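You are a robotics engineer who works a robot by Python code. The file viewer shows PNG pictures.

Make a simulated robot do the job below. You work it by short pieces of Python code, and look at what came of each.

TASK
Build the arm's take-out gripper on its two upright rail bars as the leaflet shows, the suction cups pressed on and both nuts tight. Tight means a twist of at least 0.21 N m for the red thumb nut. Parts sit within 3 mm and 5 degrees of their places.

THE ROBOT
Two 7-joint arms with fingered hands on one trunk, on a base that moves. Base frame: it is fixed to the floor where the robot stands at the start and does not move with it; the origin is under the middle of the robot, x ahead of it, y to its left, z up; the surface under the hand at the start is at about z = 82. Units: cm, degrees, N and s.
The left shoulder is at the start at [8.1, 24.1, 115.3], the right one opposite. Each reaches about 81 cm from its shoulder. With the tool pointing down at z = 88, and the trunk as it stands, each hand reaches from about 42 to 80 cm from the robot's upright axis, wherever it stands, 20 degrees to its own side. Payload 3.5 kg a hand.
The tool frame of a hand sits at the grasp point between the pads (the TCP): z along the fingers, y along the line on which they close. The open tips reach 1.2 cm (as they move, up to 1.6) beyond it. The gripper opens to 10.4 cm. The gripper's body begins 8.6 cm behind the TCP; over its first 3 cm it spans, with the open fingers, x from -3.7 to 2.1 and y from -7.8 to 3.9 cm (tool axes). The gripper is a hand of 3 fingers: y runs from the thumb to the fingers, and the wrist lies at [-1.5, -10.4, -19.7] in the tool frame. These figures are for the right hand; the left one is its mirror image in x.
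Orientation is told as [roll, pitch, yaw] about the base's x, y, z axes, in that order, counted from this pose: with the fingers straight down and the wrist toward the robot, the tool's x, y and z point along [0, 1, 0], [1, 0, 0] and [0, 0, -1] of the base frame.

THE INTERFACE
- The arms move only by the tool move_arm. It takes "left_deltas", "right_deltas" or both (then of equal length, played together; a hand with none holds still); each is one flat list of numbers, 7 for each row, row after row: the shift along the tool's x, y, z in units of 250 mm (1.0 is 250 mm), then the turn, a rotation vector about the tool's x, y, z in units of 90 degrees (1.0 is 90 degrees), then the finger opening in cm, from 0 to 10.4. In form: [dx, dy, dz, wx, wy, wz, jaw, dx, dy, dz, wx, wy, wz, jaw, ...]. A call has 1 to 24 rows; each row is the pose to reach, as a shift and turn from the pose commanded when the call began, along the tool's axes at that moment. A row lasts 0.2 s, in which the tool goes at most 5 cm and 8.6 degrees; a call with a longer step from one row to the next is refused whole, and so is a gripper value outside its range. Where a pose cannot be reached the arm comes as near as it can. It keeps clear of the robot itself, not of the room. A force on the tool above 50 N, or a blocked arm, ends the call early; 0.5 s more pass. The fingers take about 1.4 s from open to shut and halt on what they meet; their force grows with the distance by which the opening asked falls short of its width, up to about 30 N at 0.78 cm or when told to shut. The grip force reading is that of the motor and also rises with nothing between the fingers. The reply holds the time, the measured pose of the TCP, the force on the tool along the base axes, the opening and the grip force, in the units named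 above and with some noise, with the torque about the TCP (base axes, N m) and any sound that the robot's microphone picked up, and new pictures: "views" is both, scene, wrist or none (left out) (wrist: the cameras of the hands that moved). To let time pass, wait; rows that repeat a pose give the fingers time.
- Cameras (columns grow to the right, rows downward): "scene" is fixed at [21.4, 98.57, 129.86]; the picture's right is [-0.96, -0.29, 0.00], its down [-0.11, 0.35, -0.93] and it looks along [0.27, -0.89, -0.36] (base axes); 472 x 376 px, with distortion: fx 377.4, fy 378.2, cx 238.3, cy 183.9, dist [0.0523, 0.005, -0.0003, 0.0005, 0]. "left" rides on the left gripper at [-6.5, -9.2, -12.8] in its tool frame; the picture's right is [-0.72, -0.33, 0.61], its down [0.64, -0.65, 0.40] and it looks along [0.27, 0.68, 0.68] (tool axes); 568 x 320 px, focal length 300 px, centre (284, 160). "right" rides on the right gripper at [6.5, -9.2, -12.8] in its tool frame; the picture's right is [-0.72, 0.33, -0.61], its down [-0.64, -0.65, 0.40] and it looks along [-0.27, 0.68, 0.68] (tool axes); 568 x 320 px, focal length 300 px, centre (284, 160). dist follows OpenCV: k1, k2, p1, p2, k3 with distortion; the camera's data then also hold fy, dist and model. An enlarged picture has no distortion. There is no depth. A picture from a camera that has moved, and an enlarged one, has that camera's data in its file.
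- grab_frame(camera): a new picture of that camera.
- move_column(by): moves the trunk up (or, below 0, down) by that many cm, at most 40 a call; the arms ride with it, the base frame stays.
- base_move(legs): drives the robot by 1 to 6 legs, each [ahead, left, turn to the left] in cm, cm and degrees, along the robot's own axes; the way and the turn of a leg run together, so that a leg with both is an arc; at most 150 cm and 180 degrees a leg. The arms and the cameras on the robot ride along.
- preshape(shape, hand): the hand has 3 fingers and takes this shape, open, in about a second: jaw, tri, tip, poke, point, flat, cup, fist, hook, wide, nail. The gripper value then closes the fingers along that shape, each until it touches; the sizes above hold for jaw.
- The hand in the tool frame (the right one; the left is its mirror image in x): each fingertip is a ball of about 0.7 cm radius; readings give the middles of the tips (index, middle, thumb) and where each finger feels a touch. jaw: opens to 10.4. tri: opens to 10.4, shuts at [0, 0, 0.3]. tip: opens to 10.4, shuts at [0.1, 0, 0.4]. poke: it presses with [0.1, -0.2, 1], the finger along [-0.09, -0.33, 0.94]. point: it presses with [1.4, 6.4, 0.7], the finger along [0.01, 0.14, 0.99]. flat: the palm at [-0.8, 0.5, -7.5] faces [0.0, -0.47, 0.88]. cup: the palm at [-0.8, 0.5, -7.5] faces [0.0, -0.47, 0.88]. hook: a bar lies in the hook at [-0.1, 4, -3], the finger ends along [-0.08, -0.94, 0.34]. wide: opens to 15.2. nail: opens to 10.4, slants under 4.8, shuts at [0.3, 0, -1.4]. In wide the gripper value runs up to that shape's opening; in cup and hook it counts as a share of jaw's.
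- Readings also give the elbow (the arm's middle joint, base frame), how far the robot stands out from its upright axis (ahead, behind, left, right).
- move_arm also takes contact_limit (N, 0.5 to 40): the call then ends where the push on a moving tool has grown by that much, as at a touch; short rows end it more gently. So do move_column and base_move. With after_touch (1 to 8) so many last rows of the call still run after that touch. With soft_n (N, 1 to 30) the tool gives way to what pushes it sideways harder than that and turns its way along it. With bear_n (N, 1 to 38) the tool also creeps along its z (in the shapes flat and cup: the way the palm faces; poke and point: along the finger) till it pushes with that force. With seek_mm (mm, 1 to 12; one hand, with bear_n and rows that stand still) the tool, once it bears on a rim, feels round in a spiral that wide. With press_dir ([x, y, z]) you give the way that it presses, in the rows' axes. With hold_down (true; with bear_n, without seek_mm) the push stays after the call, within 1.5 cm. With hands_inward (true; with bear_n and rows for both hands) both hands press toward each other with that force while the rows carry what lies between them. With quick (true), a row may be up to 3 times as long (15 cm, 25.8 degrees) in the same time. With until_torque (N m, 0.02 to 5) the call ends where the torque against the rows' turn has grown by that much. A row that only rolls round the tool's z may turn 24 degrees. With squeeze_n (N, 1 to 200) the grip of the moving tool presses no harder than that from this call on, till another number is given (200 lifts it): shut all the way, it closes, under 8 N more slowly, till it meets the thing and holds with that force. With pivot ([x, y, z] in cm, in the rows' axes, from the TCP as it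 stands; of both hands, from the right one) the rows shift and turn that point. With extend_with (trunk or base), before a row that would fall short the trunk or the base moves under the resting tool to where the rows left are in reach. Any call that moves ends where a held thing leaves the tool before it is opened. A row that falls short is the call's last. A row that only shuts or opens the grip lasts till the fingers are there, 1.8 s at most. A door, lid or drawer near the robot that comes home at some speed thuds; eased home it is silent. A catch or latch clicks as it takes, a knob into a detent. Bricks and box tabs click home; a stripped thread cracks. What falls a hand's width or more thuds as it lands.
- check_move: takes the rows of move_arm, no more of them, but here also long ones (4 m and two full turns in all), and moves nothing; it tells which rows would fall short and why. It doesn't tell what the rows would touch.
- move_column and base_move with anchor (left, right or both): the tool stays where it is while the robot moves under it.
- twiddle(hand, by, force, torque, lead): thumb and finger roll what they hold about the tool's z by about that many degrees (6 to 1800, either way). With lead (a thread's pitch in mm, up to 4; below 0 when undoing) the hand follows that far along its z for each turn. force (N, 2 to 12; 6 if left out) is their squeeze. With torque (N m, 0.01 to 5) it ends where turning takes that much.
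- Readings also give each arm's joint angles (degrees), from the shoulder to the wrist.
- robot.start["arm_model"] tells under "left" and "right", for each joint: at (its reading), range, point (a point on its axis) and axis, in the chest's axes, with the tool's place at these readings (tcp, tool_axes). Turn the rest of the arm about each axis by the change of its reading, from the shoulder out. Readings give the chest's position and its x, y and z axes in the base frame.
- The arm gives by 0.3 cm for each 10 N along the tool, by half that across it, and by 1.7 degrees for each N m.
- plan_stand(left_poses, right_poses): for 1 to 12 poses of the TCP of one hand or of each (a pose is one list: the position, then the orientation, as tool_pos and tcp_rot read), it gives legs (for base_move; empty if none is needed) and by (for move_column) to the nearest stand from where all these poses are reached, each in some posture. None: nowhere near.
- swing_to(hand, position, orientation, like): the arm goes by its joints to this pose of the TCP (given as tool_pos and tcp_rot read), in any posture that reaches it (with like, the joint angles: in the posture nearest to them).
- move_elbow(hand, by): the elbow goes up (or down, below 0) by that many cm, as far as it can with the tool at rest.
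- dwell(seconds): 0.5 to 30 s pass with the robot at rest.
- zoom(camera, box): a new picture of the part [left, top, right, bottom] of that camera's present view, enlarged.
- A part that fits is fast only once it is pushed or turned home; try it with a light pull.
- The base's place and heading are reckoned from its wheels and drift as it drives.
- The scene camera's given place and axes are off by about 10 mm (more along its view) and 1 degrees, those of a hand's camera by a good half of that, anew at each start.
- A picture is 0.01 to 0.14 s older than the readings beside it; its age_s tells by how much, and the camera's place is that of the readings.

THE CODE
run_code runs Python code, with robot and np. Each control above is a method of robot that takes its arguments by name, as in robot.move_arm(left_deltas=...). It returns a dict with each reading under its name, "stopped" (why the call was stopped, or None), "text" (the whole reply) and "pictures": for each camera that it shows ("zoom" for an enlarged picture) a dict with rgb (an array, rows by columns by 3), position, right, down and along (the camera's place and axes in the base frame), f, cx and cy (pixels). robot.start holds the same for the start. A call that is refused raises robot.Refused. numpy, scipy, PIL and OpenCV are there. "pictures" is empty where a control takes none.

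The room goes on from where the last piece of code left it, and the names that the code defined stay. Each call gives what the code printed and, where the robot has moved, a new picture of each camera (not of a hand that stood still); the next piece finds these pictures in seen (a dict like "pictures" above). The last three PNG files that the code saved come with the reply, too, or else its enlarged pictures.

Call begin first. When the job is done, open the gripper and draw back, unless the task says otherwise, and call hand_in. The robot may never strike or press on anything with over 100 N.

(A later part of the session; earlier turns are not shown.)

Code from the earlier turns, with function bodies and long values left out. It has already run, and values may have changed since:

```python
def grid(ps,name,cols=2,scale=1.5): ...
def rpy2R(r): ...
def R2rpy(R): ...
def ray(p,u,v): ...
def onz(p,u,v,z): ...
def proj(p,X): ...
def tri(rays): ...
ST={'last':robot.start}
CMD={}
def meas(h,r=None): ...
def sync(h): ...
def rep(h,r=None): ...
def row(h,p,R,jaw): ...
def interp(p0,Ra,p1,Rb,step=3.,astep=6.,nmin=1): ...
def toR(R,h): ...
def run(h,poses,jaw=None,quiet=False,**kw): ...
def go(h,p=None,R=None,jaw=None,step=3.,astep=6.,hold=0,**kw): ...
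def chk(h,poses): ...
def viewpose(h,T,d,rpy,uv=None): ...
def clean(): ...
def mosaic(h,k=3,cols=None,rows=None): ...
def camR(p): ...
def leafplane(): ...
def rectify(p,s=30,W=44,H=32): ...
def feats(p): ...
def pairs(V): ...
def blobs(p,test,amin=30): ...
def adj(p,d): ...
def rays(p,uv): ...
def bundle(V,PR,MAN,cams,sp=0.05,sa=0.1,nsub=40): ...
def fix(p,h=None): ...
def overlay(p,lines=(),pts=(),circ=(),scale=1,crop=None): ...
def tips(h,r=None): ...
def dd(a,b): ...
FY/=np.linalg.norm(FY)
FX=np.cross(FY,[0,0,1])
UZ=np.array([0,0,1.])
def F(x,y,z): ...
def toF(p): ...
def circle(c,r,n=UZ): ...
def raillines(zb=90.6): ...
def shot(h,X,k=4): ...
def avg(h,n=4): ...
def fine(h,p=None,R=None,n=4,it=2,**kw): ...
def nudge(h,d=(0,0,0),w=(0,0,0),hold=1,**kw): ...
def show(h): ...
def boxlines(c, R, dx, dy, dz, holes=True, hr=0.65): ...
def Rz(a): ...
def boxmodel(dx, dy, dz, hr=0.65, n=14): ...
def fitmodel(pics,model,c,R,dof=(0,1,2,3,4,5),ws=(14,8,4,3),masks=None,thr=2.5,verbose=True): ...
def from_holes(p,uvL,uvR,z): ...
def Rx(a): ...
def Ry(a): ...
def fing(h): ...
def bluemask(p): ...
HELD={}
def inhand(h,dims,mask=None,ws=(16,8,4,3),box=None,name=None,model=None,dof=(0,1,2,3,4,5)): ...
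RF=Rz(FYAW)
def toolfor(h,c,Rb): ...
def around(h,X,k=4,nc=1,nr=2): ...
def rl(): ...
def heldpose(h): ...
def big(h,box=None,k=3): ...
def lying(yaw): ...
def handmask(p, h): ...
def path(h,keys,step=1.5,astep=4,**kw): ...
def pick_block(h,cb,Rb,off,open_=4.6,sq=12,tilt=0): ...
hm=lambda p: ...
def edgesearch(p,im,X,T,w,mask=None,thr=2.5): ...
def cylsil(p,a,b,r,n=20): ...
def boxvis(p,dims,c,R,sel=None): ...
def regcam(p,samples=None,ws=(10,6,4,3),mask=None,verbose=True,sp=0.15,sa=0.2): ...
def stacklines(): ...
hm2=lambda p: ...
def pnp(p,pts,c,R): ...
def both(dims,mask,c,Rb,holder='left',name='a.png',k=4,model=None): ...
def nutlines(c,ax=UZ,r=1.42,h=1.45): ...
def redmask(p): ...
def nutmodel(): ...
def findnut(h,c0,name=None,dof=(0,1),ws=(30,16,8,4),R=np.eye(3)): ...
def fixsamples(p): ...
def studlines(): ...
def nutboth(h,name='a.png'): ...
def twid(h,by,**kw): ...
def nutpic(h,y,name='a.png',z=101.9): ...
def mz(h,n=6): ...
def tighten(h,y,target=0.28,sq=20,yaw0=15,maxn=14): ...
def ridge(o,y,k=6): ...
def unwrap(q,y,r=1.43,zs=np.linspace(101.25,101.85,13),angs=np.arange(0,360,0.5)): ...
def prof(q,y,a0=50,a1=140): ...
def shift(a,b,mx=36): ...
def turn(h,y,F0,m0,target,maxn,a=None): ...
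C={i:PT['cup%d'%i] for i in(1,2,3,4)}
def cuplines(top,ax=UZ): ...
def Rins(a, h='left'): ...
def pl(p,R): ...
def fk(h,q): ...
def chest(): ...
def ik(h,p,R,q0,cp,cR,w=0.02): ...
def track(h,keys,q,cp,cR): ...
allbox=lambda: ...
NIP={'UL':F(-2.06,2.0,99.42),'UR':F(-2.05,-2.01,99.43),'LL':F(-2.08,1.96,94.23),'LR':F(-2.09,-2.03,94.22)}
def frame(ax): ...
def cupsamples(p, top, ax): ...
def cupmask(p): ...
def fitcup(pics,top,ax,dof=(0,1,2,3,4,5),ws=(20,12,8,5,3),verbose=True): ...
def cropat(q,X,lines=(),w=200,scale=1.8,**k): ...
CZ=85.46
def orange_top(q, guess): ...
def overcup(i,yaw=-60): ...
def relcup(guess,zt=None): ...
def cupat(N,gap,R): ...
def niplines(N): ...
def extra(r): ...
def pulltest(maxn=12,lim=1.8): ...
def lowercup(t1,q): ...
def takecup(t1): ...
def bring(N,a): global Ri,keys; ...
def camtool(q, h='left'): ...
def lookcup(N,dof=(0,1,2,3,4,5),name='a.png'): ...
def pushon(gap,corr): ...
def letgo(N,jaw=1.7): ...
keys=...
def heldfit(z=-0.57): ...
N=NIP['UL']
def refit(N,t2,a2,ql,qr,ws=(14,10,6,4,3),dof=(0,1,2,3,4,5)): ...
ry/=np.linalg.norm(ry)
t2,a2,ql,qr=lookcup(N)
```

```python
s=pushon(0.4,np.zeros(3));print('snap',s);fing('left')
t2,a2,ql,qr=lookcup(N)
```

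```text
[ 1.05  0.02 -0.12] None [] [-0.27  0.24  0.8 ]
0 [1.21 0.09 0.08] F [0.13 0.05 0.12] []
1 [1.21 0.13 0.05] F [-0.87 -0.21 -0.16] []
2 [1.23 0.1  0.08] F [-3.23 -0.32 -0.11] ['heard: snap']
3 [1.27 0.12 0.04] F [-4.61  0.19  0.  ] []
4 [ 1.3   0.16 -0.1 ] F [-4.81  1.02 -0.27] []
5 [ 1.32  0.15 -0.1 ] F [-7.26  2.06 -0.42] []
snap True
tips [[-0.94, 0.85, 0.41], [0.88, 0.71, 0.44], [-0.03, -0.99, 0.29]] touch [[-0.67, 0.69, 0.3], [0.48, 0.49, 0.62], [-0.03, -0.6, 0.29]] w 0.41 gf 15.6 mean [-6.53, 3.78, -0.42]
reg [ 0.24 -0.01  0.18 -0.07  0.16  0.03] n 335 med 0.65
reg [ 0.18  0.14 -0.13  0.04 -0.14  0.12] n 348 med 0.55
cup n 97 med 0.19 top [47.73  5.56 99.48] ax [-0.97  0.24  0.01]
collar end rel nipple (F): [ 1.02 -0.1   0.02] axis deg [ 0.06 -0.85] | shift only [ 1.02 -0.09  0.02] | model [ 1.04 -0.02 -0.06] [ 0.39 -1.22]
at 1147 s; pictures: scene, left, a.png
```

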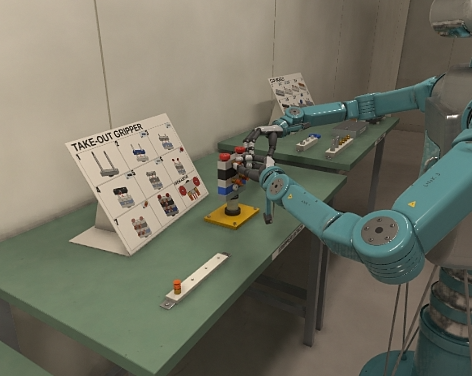

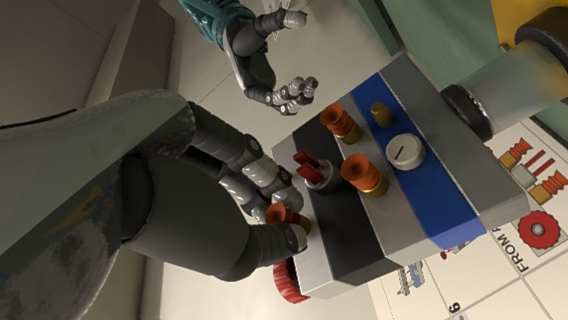

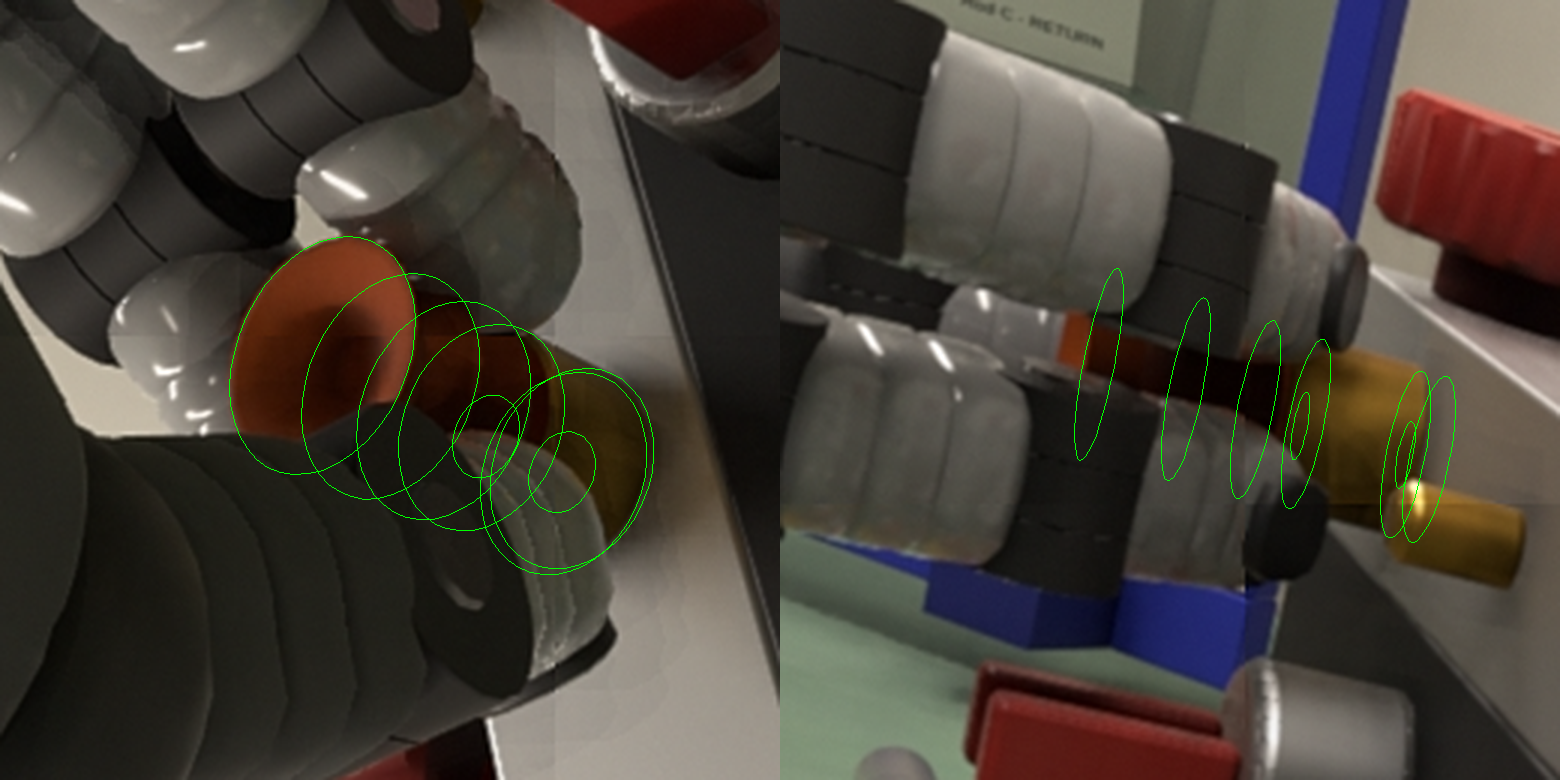

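```python
f=pulltest(lim=1.6)
if f is not None and f[0]>1.6: ql,qr=letgo(N,1.9)
```

```text
0 [-0.01  0.02  0.  ] F [-5.64  0.77 -0.22] []
1 [-0.04  0.03  0.  ] F [-2.49 -0.29 -0.17] []
2 [-0.06  0.03  0.  ] F [-0.67 -0.44  0.02] []
3 [-0.02 -0.    0.16] F [-0.76 -0.9  -0.42] []
4 [-0.04  0.02  0.17] F [ 2.38 -1.04 -0.01] []
left pos [48.19, 5.96, 99.6] rot [90.1, -9.9, -106.1] F [-0.1, 0.0, 0.6] M [-0.02, 0.04, 0.03] w 2.02 gf 0.1 stop None
tips [[-0.88, 1.59, 0.41], [0.91, 1.68, 0.44], [-0.01, -1.68, 0.32]] touch None w 2.02 gf 0.1 mean [-0.17, -0.19, 0.4]
[]
left pos [46.15, 6.43, 99.61] rot [90.2, -9.8, -106.8] F [0.2, -1.0, 0.8] M [0.0, -0.01, 0.01] w 2.03 gf 0.1 stop None
[]
left pos [42.45, 6.89, 99.43] rot [90.2, -9.8, -106.8] F [-0.3, 0.2, 0.5] M [0.0, -0.01, 0.02] w 2.03 gf 0.1 stop None
[]
reg [ 0.22  0.16 -0.06 -0.04 -0.24  0.16] n 330 med 0.57
reg [0.05 0.04 0.3  0.02 0.21 0.  ] n 395 med 0.59
at 1155 s; pictures: scene, left, a.png
```

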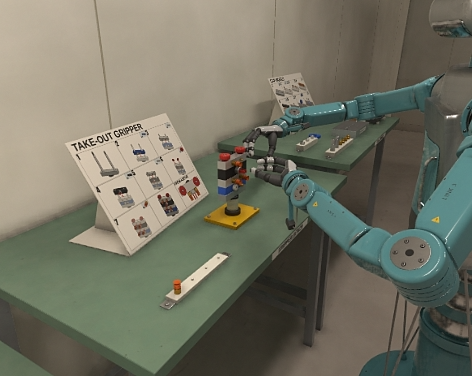

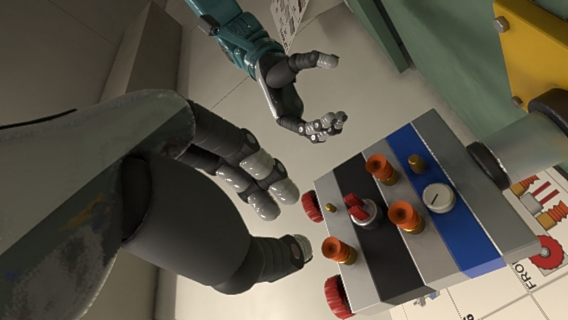

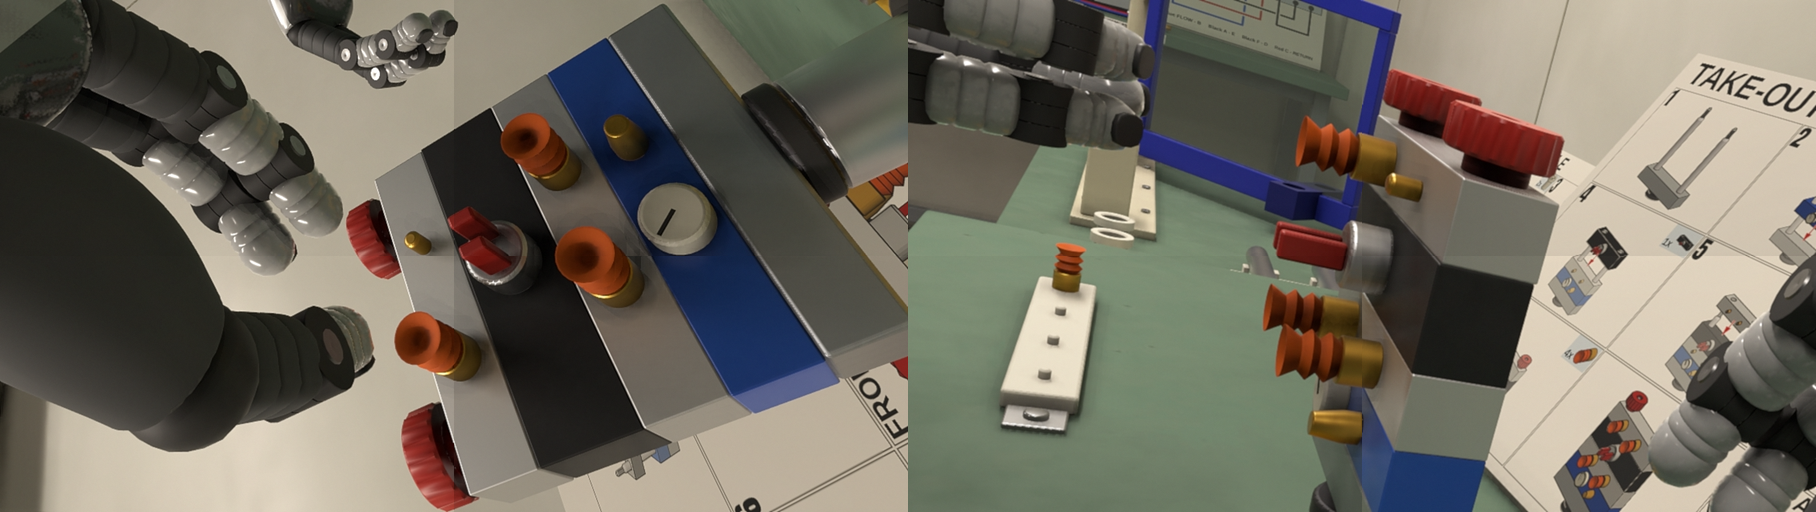

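```python
r=path('left',[keys[1],keys[0]],step=2.5,astep=6)
top=np.r_[C[1][:2],CZ]
print(chk('left',[(top+[0,0,7],rpy2R([0,0,-60])),(top+[0,0,-0.6],rpy2R([0,0,-60]))]))
t1,q=overcup(1)
im=cropat(q,t1-[0,0,1.3],cuplines(t1),w=280,scale=1.5)
grid([im],'a.png',1,1)
```

```text
left pos [44.0, 21.8, 96.86] rot [-0.1, 0.1, -95.2] F [0.0, 1.1, 0.4] M [0.01, -0.01, -0.01] w 2.03 gf 0.0 stop None
left hand would fall short: row 1, 2 (row 1: the arm is stretched; short by 1.6 cm and 2.0 degrees; the last pose is in reach with the trunk moved by -15.0 cm; with extend_with the robot looks for a place from which the rows are in reach)
left fingertips at the last pose, as now bent (base frame): [[50.5, 39.7, 84.4], [52.2, 40.5, 84.4], [49.7, 43.1, 84.5]]
DEVIATION 1.24 2.2
clock: 1162.3
left_tool_pos: [50.05, 40.48, 92.68]
left_tcp_rot: [-0.1, -0.1, -62.2]
left_contact_force: [-1.6, 0.4, 0.3]
left_moment: [-0.01, -0.01, 0.0]
left_grip_width: 3.5
left_gripper_force: 0.1
left_shape: tri
left_fingertips: [[-0.91, 2.39, 0.42], [0.91, 2.42, 0.46], [0.05, -2.49, 0.3]]
left_joint angles: [97.6, 31.3, -119.2, 10.5, -23.2, 81.5, 90.5]
left_elbow: [21.9, 37.76, 114.09]
left hand out of reach, approached as far as the arm can: row 9 (row 9: the arm is stretched; short by 1.3 cm and 2.0 degrees)
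right_tool_pos: [47.32, -13.42, 96.02]
right_tcp_rot: [30.0, -29.8, 34.9]
right_contact_force: [0.2, -0.4, -0.5]
right_moment: [0.01, -0.01, -0.02]
right_grip_width: 4.6
right_gripper_force: 0.0
right_shape: tri
right_fingertips: [[0.89, 2.98, 0.44], [-0.84, 2.98, 0.39], [-0.07, -3.07, 0.31]]
right_joint angles: [75.2, 49.6, -74.9, 84.0, 137.8, -28.7, -41.1]
right_elbow: [14.96, -45.42, 108.21]
left joints allow a turn about the tool's z of: [0.0, 0.0]
trunk travel left (down, up): [-26.3, 49.1]
robot x, y, heading: [-12.83, 0.01, 0.3]
stands out: [67.4, 24.0, 56.4, 52.2]
chest position: [-7.29, 0.09, 116.67]
chest axes: [[0.987, 0.001, -0.161], [-0.001, 1.0, -0.0001], [0.161, 0.0003, 0.987]]
DEVIATION 3.24 2.2
clock: 1163.1
left_tool_pos: [49.86, 40.48, 90.6]
left_tcp_rot: [0.2, 0.1, -62.2]
left_contact_force: [0.3, 0.3, -0.1]
left_moment: [0.04, -0.02, 0.01]
left_grip_width: 3.5
left_gripper_force: 0.0
left_shape: tri
left_fingertips: [[-0.91, 2.39, 0.42], [0.91, 2.42, 0.46], [0.05, -2.49, 0.3]]
left_joint angles: [95.7, 32.1, -118.6, 12.7, -23.2, 78.5, 89.7]
left_elbow: [21.73, 38.08, 113.47]
left hand out of reach, approached as far as the arm can: row 3 (row 3: the arm is stretched; short by 1.0 cm and 0.0 degrees)
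right_tool_pos: [47.36, -13.52, 95.9]
right_tcp_rot: [30.0, -29.8, 34.9]
right_contact_force: [0.5, 0.4, -0.5]
right_moment: [-0.02, 0.04, -0.02]
right_grip_width: 4.6
right_gripper_force: 0.1
right_shape: tri
right_fingertips: [[0.89, 2.98, 0.44], [-0.84, 2.98, 0.39], [-0.07, -3.07, 0.31]]
right_joint angles: [74.7, 49.4, -74.8, 83.5, 138.0, -28.8, -41.5]
right_elbow: [14.97, -45.2, 108.16]
left joints allow a turn about the tool's z of: [0.0, 0.0]
trunk travel left (down, up): [-26.3, 49.1]
robot x, y, heading: [-12.83, 0.01, 0.3]
stands out: [67.3, 24.0, 56.3, 52.1]
chest position: [-7.23, -0.03, 116.77]
chest axes: [[0.9872, 0.001, -0.1594], [-0.001, 1.0, -0.0001], [0.1594, 0.0002, 0.9872]]
DEVIATION 2.86 2.1
clock: 1164.1
left_tool_pos: [49.76, 40.49, 90.16]
left_tcp_rot: [0.1, 0.0, -62.1]
left_contact_force: [0.2, 0.3, -0.6]
left_moment: [0.0, 0.02, 0.0]
left_grip_width: 3.5
left_gripper_force: 0.1
left_shape: tri
left_fingertips: [[-0.91, 2.39, 0.42], [0.91, 2.42, 0.46], [0.05, -2.49, 0.3]]
left_joint angles: [94.9, 31.9, -118.3, 12.1, -23.0, 78.4, 89.1]
left_elbow: [21.43, 37.75, 113.13]
left hand out of reach, approached as far as the arm can: row 1 (row 1: the arm is stretched; short by 1.2 cm and 1.0 degrees)
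right_tool_pos: [47.37, -13.53, 95.9]
right_tcp_rot: [30.1, -29.9, 34.8]
right_contact_force: [1.0, 0.9, 0.2]
right_moment: [0.0, 0.0, -0.02]
right_grip_width: 4.6
right_gripper_force: 0.1
right_shape: tri
right_fingertips: [[0.89, 2.98, 0.44], [-0.84, 2.98, 0.39], [-0.07, -3.07, 0.31]]
right_joint angles: [74.7, 49.4, -74.8, 83.6, 138.0, -28.8, -41.5]
right_elbow: [14.97, -45.2, 108.16]
left joints allow a turn about the tool's z of: [0.0, 0.0]
trunk travel left (down, up): [-26.3, 49.1]
robot x, y, heading: [-12.84, 0.01, 0.3]
stands out: [67.3, 24.0, 56.4, 52.1]
chest position: [-7.21, -0.03, 116.77]
chest axes: [[0.9872, 0.001, -0.1596], [-0.001, 1.0, -0.0001], [0.1596, 0.0002, 0.9872]]
fine err [-0.55 -1.3   2.54] [ 0.1  -0.18 -2.1 ] sd [0. 0. 0.] F [-0.5 -0.3 -0.4]
cup n 93 med 0.57 top [50.38 41.69 85.46] ax [0. 0. 1.]
rel [ 1.04 -0.82  4.81] cam tool [49.83 40.47 90.27] meas [49.76 40.48 90.2 ]
cup n 93 med 0.56 top [50.27 41.73 85.66] ax [0. 0. 1.]
rel free z [ 0.96 -0.91  4.61]
at 1165 s; pictures: scene, left, a.png
```

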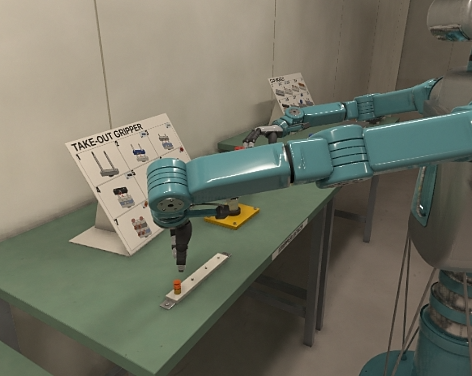

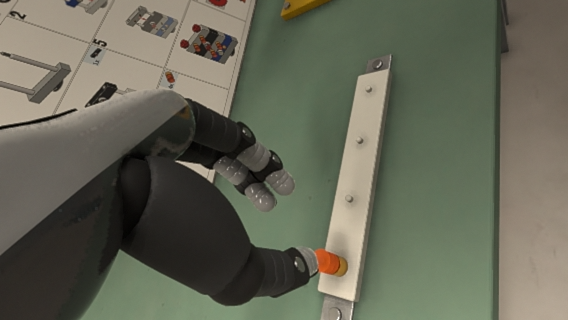

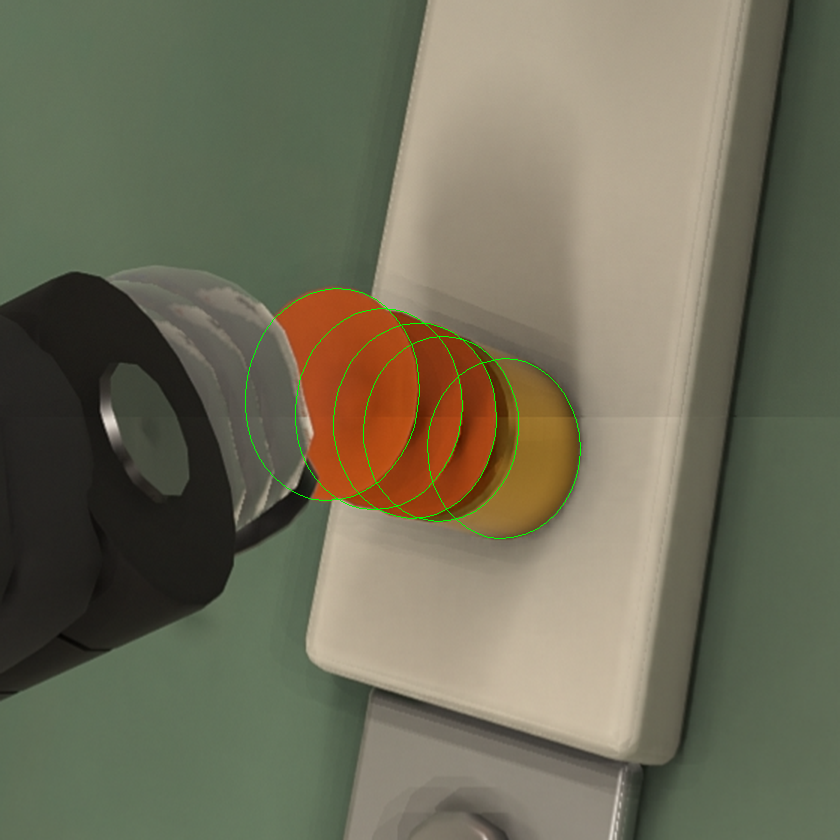

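```python
sync('left')
for yaw in (-40,-25,-10,5):
    Rg=rpy2R([0,0,yaw])
    print(yaw,chk('left',[([47,35,94],rpy2R([0,0,-55])),([47,36,94],Rg),(top+[0,0,7],Rg),(top+[0,0,-0.6],Rg)]).split('\n')[0])
```

```text
-40 every row is in reach
-25 every row is in reach
-10 every row is in reach
5 left hand would fall short: row 2, 3 (row 2: joint 5, 7 at its end (1 is at the shoulder); short by 0.0 cm and 5.0 degrees; another posture of the arm reaches the last pose; with extend_with the robot looks for a place from which the rows are in reach)
at 1165 s; pictures: scene
```

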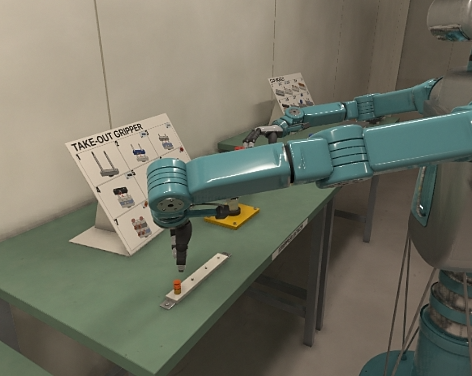

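```python
Rg=rpy2R([0,0,-28]);N=NIP['UR']
for a in (30,45):
    Ri=Rins(a)
    print(a,chk('left',[([47,35,94],rpy2R([0,0,-55])),([47,36,94],Rg),(top+[0,0,7],Rg),(top+[0,0,-0.6],Rg),(top+[0,0,7],Rg),([46,30,97],rpy2R([0,0,-60])),([44,22,97],rpy2R([0,0,-95])),(N-10*FX+4*FY+[0,0,2],Ri),(N-6*FX,Ri),(N-1*FX,Ri)]).split('\n')[0])
r=path('left',[([47,35,94],rpy2R([0,0,-55])),([47,36,94],Rg)],step=2,astep=5)
print(r['left_joint angles'])
t1,q=overcup(1,yaw=-28);print(ST['last']['left_joint angles'])
im=cropat(q,t1-[0,0,1.3],cuplines(t1),w=280,scale=1.5)
grid([im],'a.png',1,1)
```

```text
30 every row is in reach
45 every row is in reach
left pos [47.12, 35.95, 93.97] rot [-0.3, -0.2, -27.8] F [-0.1, 0.0, 1.3] M [0.01, 0.0, -0.04] w 3.5 gf 0.0 stop None
[124.7, 54.9, -135.6, 81.8, -59.5, 32.9, 162.2]
fine err [-0.03  0.1   0.08] [-0.18  0.09  0.2 ] sd [0. 0. 0.] F [-0.3  0.9  0.1]
cup n 106 med 0.51 top [50.24 41.8  85.46] ax [0. 0. 1.]
rel [0.05 0.11 2.27] cam tool [50.12 41.82 87.73] meas [50.22 41.82 87.74]
cup n 107 med 0.51 top [50.17 41.79 85.55] ax [0. 0. 1.]
rel free z [0.01 0.05 2.17]
[103.9, 51.3, -121.8, 57.3, -45.0, 37.3, 137.2]
at 1171 s; pictures: scene, left, a.png
```

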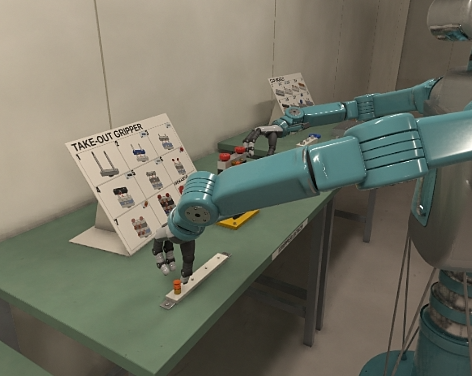

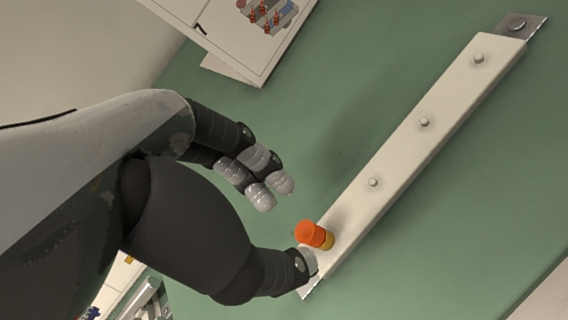

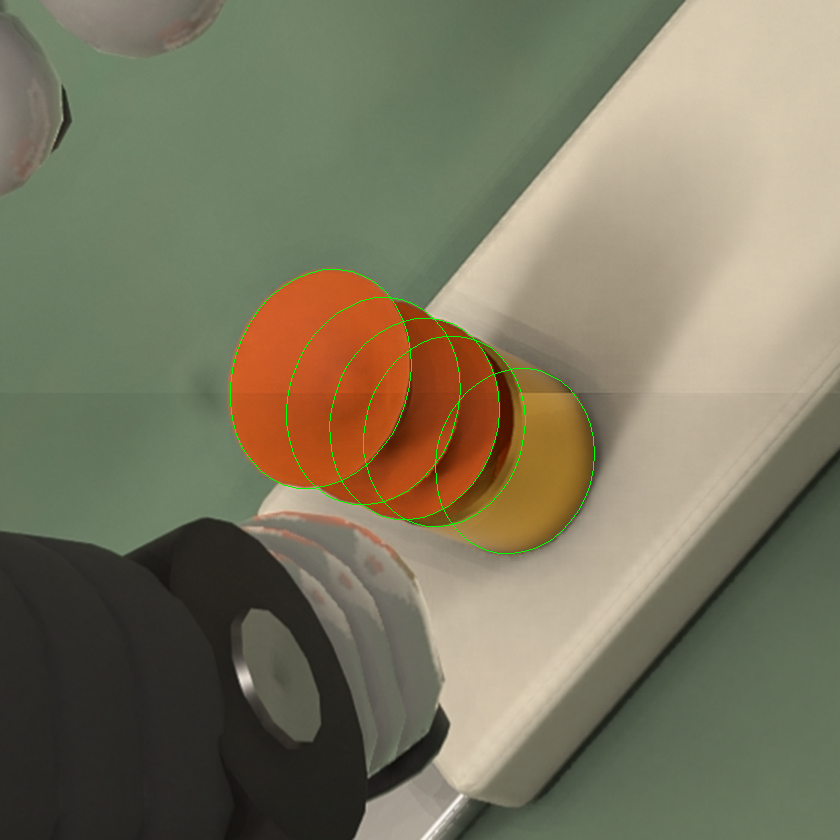

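```python
t1=lowercup(t1,q)
```

```text
left pos [50.36, 41.84, 84.89] rot [-0.2, 0.0, -27.8] F [0.0, -0.3, -0.2] M [0.01, 0.0, -0.01] w 3.5 gf 0.1 stop None
rel [ 0.03  0.16 -0.54] free [ 0.01  0.14 -0.57] tips [[-0.9, 1.91, 0.4], [0.88, 1.92, 0.4], [0.0, -2.06, 0.33]]
at 1174 s; pictures: scene, left, a.png
```

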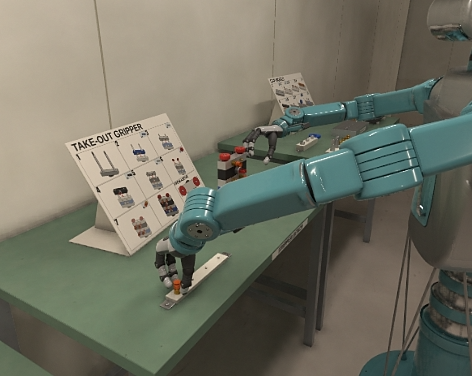

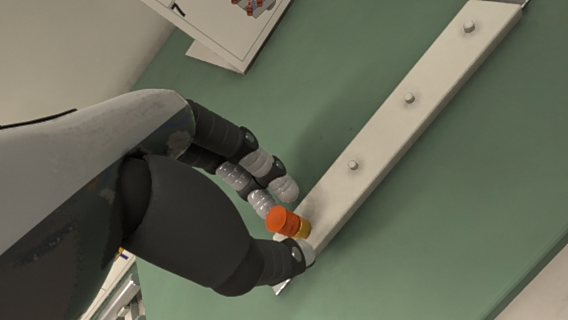

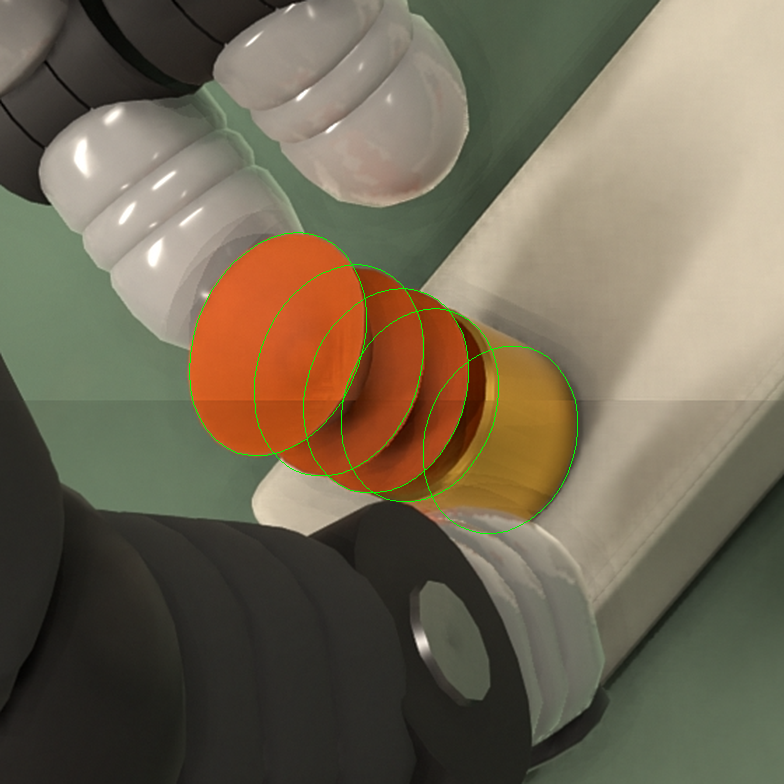

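```python
takecup(t1);heldfit(-0.6)
Ri=Rins(45)
print(chk('left',[([46,30,97],rpy2R([0,0,-60])),([44,22,97],rpy2R([0,0,-95])),(N-10*FX+4*FY+[0,0,2],Ri),(N-6*FX,Ri),(N-1*FX,Ri)]))
```

```text
tips [[-1.0, 0.68, 0.52], [0.87, 1.01, 0.39], [0.01, -1.16, 0.23]] touch [[-0.51, 0.48, 0.42], [0.52, 0.49, 0.28], [0.01, -0.65, 0.25]] w 0.45 gf 5.7 mean [-0.09, -0.09, 0.4]
tips [[-0.92, 0.7, 0.51], [0.87, 1.01, 0.39], [-0.01, -1.11, 0.31]] touch [[-0.46, 0.57, 0.51], [0.57, 0.63, 0.35], [0.0, -0.55, 0.31]] w 0.35 gf 11.6 mean [0.02, -0.11, 0.2]
left pos [50.15, 41.84, 86.54] rot [-0.2, 0.0, -27.8] F [0.0, 1.0, 1.0] M [-0.03, 0.0, 0.01] w 0.35 gf 12.3 stop None
left pos [50.07, 41.86, 91.9] rot [-0.2, 0.0, -27.8] F [0.4, 0.7, 0.4] M [-0.02, 0.02, -0.01] w 0.35 gf 12.1 stop None
tips [[-0.95, 0.67, 0.38], [0.78, 0.99, 0.4], [-0.01, -1.11, 0.31]] touch [[-0.55, 0.5, 0.36], [0.52, 0.71, 0.46], [-0.09, -0.6, 0.29]] w 0.35 gf 12.1 mean None
cup n 51 med 0.47 top [50.33 41.76 92.57] ax [ 0.04 -0.02  1.  ]
(array([ 0.12,  0.29, -0.58]), array([ 0.  ,  0.05, -1.  ]))
cup n 53 med 0.4 top [50.31 41.76 92.59] ax [ 0.04 -0.02  1.  ]
(array([ 0.11,  0.27, -0.6 ]), array([-0.  ,  0.05, -1.  ]))
every row is in reach
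left fingertips at the last pose, as now bent (base frame): [[47.7, 1.8, 98.5], [47.3, 0.4, 99.4], [47.7, 2.4, 100.3]]
at 1179 s; pictures: scene, left, a.png
```

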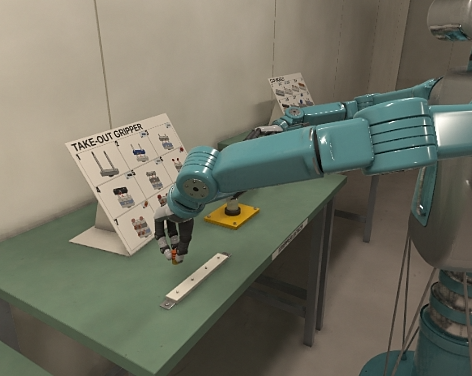

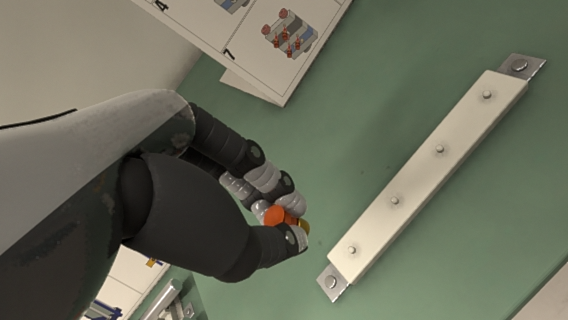

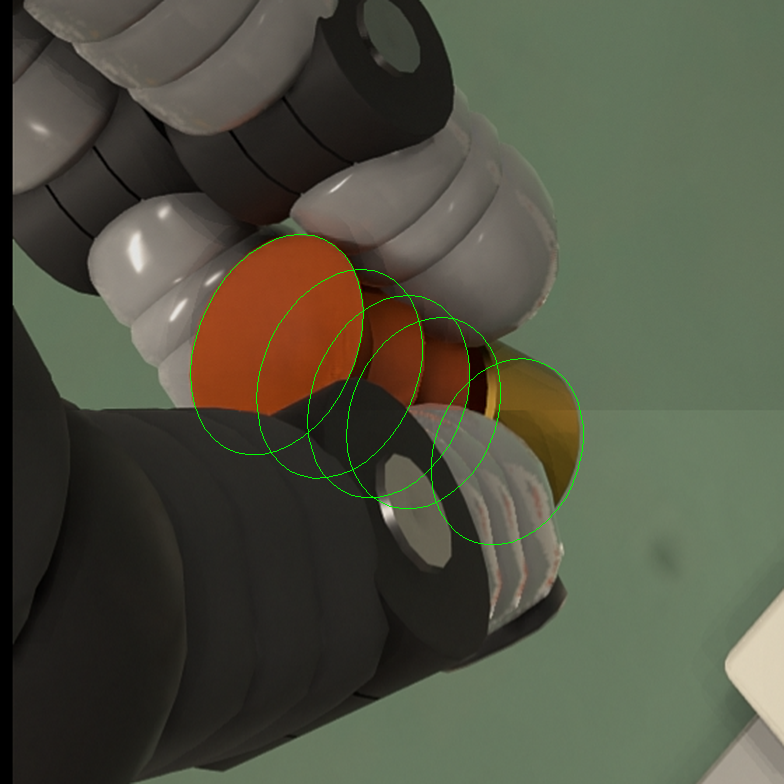

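```python
N=NIP['UR']
go('left',[46,30,97],rpy2R([0,0,-60]),step=2.5,astep=5,quiet=True)
t2,a2,ql,qr=bring(N,45)
t3,a3=refit(N,t2,a2,ql,qr)
grid([ql,qr],'b.png',2,0.8)
```

```text
left pos [39.63, 7.86, 101.53] rot [90.2, 45.1, -104.1] F [1.0, -0.2, -0.7] M [-0.01, 0.05, 0.02] w 0.36 gf 12.1 stop None
left pos [45.46, 2.32, 99.58] rot [90.1, 45.0, -104.2] F [-0.2, 0.8, 1.0] M [-0.02, -0.02, -0.03] w 0.35 gf 12.5 stop None
tips [[-0.88, 0.65, 0.37], [0.9, 0.94, 0.41], [-0.05, -1.09, 0.25]] touch [[-0.51, 0.37, 0.3], [0.52, 0.59, 0.3], [0.2, -0.59, 0.31]] w 0.35 gf 12.5 mean None
reg [-0.06  0.09  0.23 -0.08  0.09 -0.04] n 342 med 0.51
reg [ 0.21  0.17 -0.09 -0.06 -0.16  0.13] n 344 med 0.55
cup n 127 med 0.39 top [44.92  2.04 99.44] ax [-0.97  0.22 -0.06]
collar end rel nipple (F): [-0.86 -0.12  0.18] axis deg [1.53 3.64] | shift only [-0.86 -0.1   0.15] | model [-0.8  -0.12  0.09] [1.89 1.93]
cup n 128 med 0.49 top [44.92  2.04 99.44] ax [-0.97  0.22 -0.06]
collar end rel nipple (F): [-0.86 -0.12  0.18] axis deg [1.35 3.63]
at 1191 s; pictures: scene, left, a.png, b.png
```

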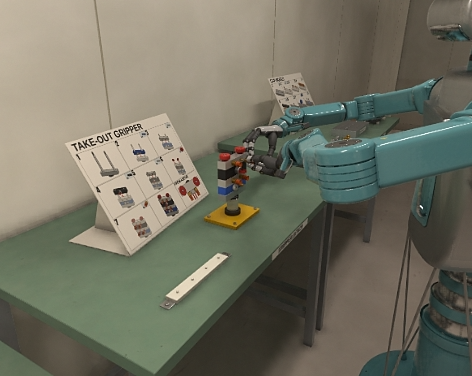

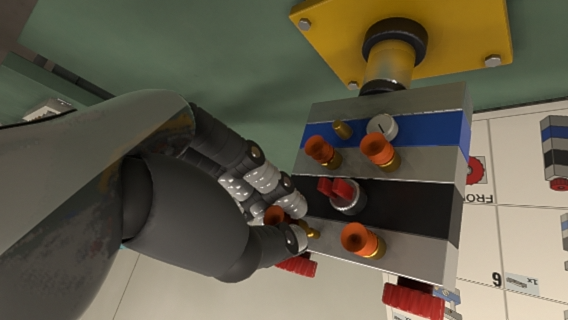

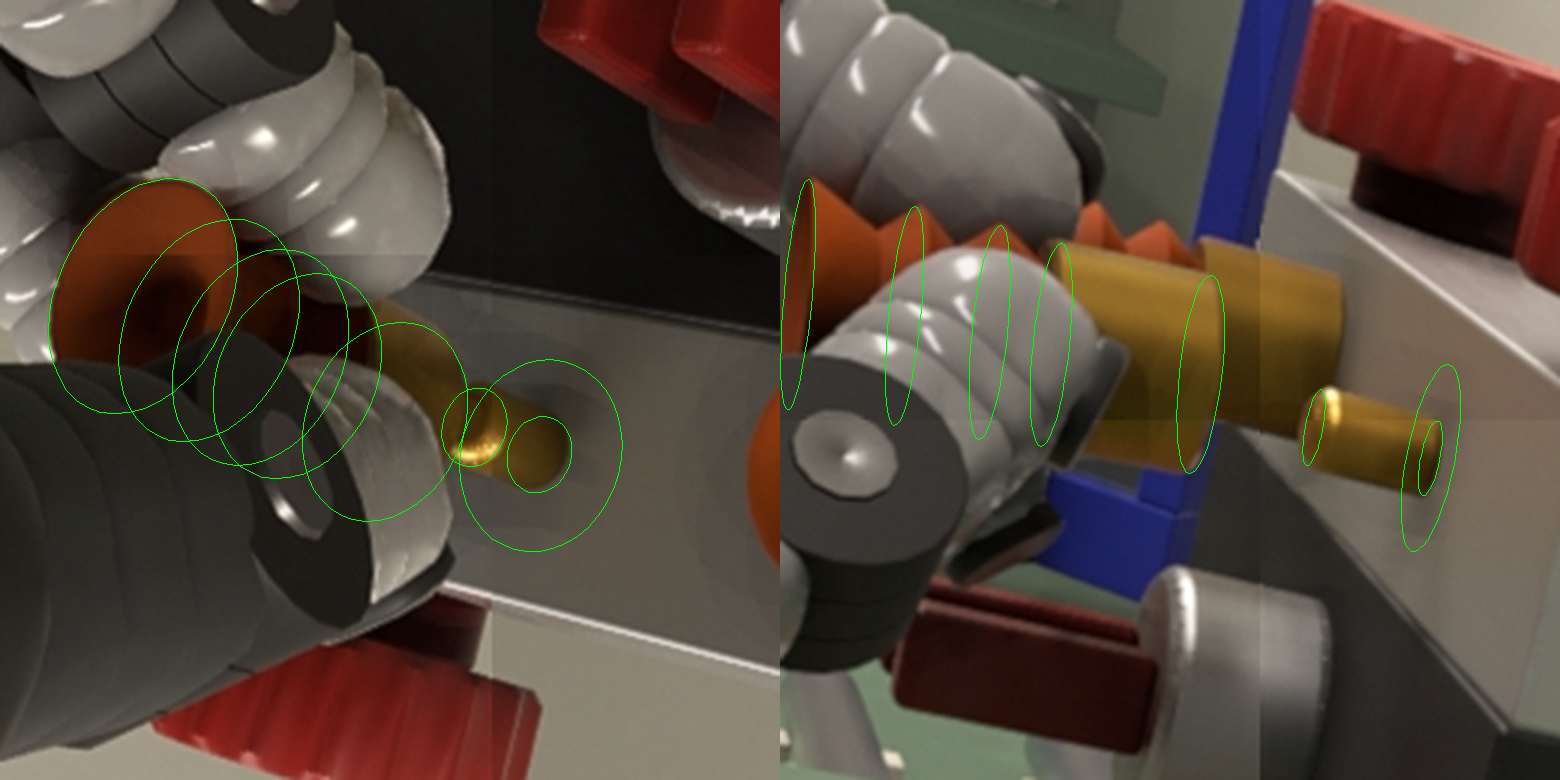

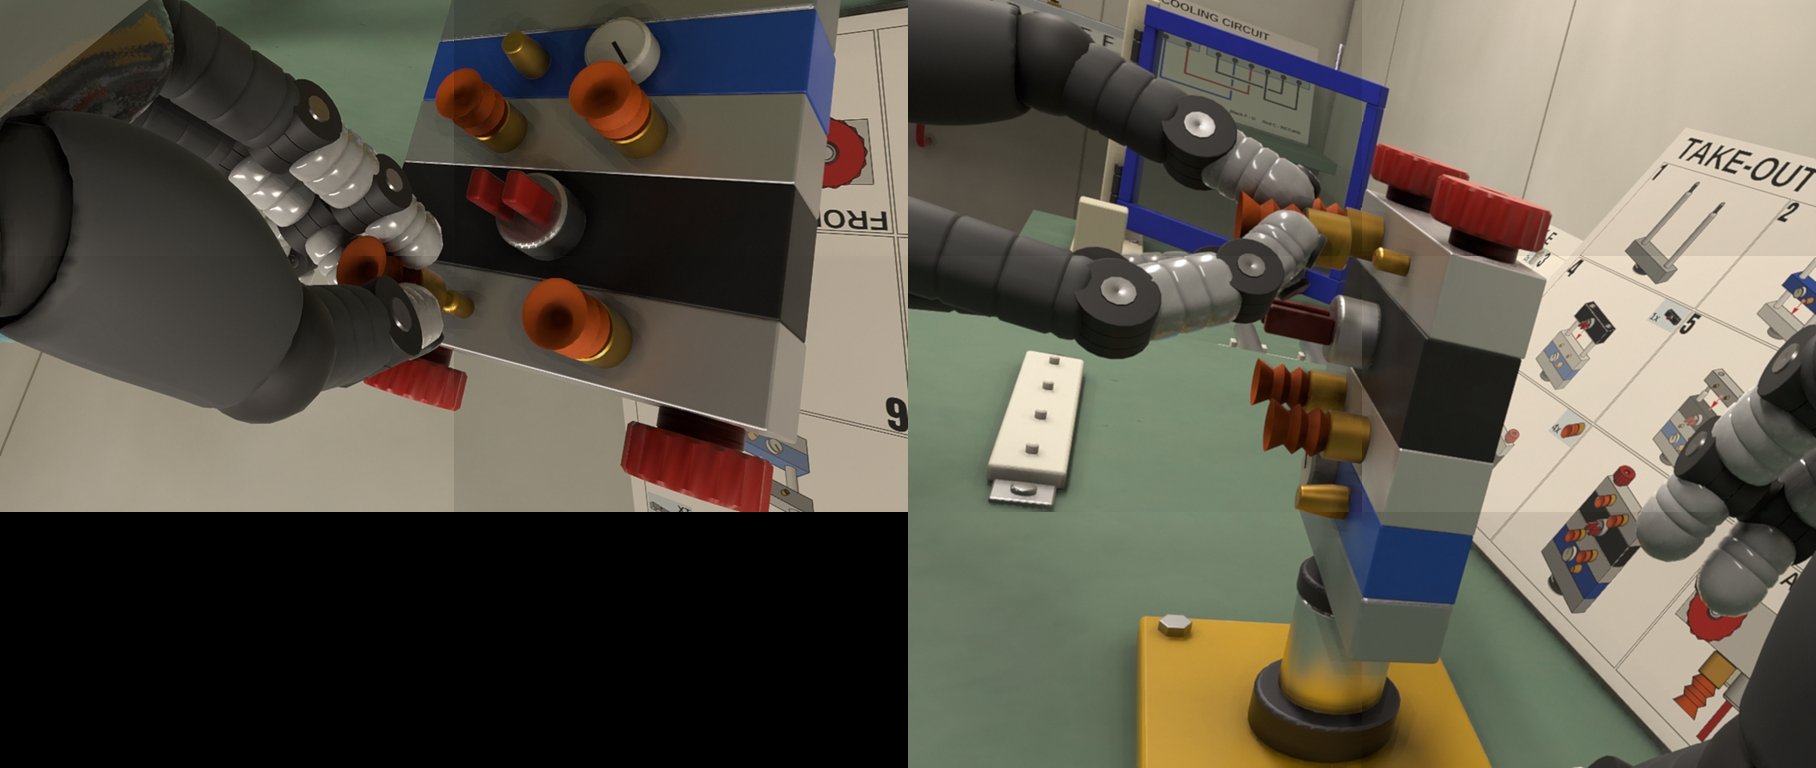

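```python
nudge('left',0.09*FY+0.45*FX-0.10*UZ,w=2.5*FY);Ri=CMD['left'][1]
t2,a2,ql,qr=lookcup(N)
```

```text
reg [-0.06 -0.04  0.17 -0.09 -0.01 -0.11] n 320 med 0.51
reg [ 0.22  0.17 -0.09 -0.1  -0.16  0.16] n 337 med 0.58
cup n 127 med 0.4 top [45.34  1.93 99.38] ax [-0.97  0.22 -0.  ]
collar end rel nipple (F): [-0.43 -0.13 -0.04] axis deg [1.29 0.15] | shift only [-0.43 -0.11 -0.06] | model [-0.51  0.   -0.08] [ 1.92 -0.52]
at 1191 s; pictures: scene, left, a.png
```

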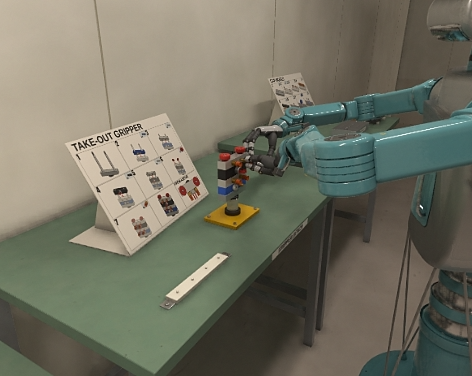

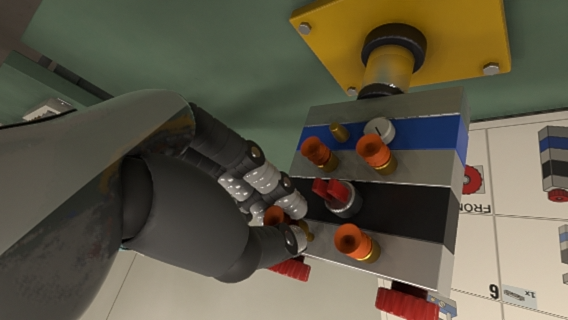

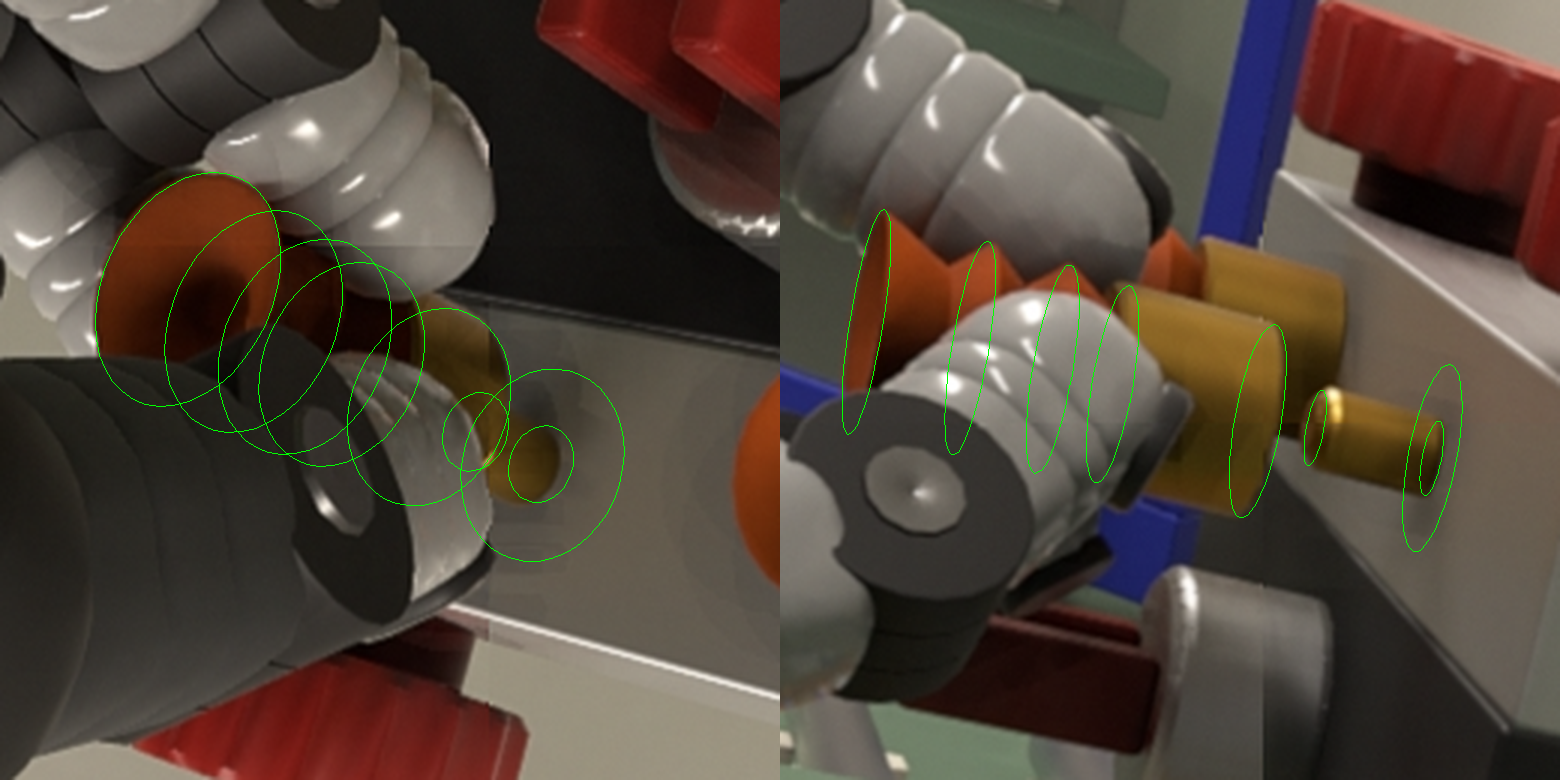

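```python
s=pushon(0.43,np.zeros(3));print('snap',s);fing('left')
t2,a2,ql,qr=lookcup(N)
```

```text
[1.35 0.02 0.09] None [] [-0.58 -0.15  0.4 ]
0 [ 1.44 -0.03  0.02] F [-0.93 -0.17 -0.37] []
1 [1.43 0.   0.03] F [-1.89 -0.04 -0.37] ['heard: snap']
2 [1.45 0.01 0.02] F [-4.39  0.03  1.47] []
3 [1.45 0.01 0.03] F [-4.93 -0.32  0.26] []
4 [1.47 0.   0.03] F [-7.21  1.39  0.22] []
snap True
tips [[-0.9, 0.47, 0.37], [0.87, 0.94, 0.44], [-0.02, -1.14, 0.26]] touch [[-0.54, 0.38, 0.31], [0.62, 0.64, 0.51], [-0.03, -0.64, 0.39]] w 0.31 gf 16.7 mean [-6.65, 3.12, 0.22]
reg [-0.05  0.03  0.24 -0.1   0.1  -0.03] n 300 med 0.49
reg [ 0.17  0.21 -0.11  0.   -0.08  0.2 ] n 328 med 0.67
cup n 126 med 0.41 top [46.58  1.73 99.42] ax [-0.97  0.23 -0.  ]
collar end rel nipple (F): [ 0.82 -0.05  0.01] axis deg [0.62 0.25] | shift only [ 0.82 -0.02 -0.01] | model [ 0.89 -0.01 -0.04] [ 1.68 -0.61]
at 1197 s; pictures: scene, left, a.png
```

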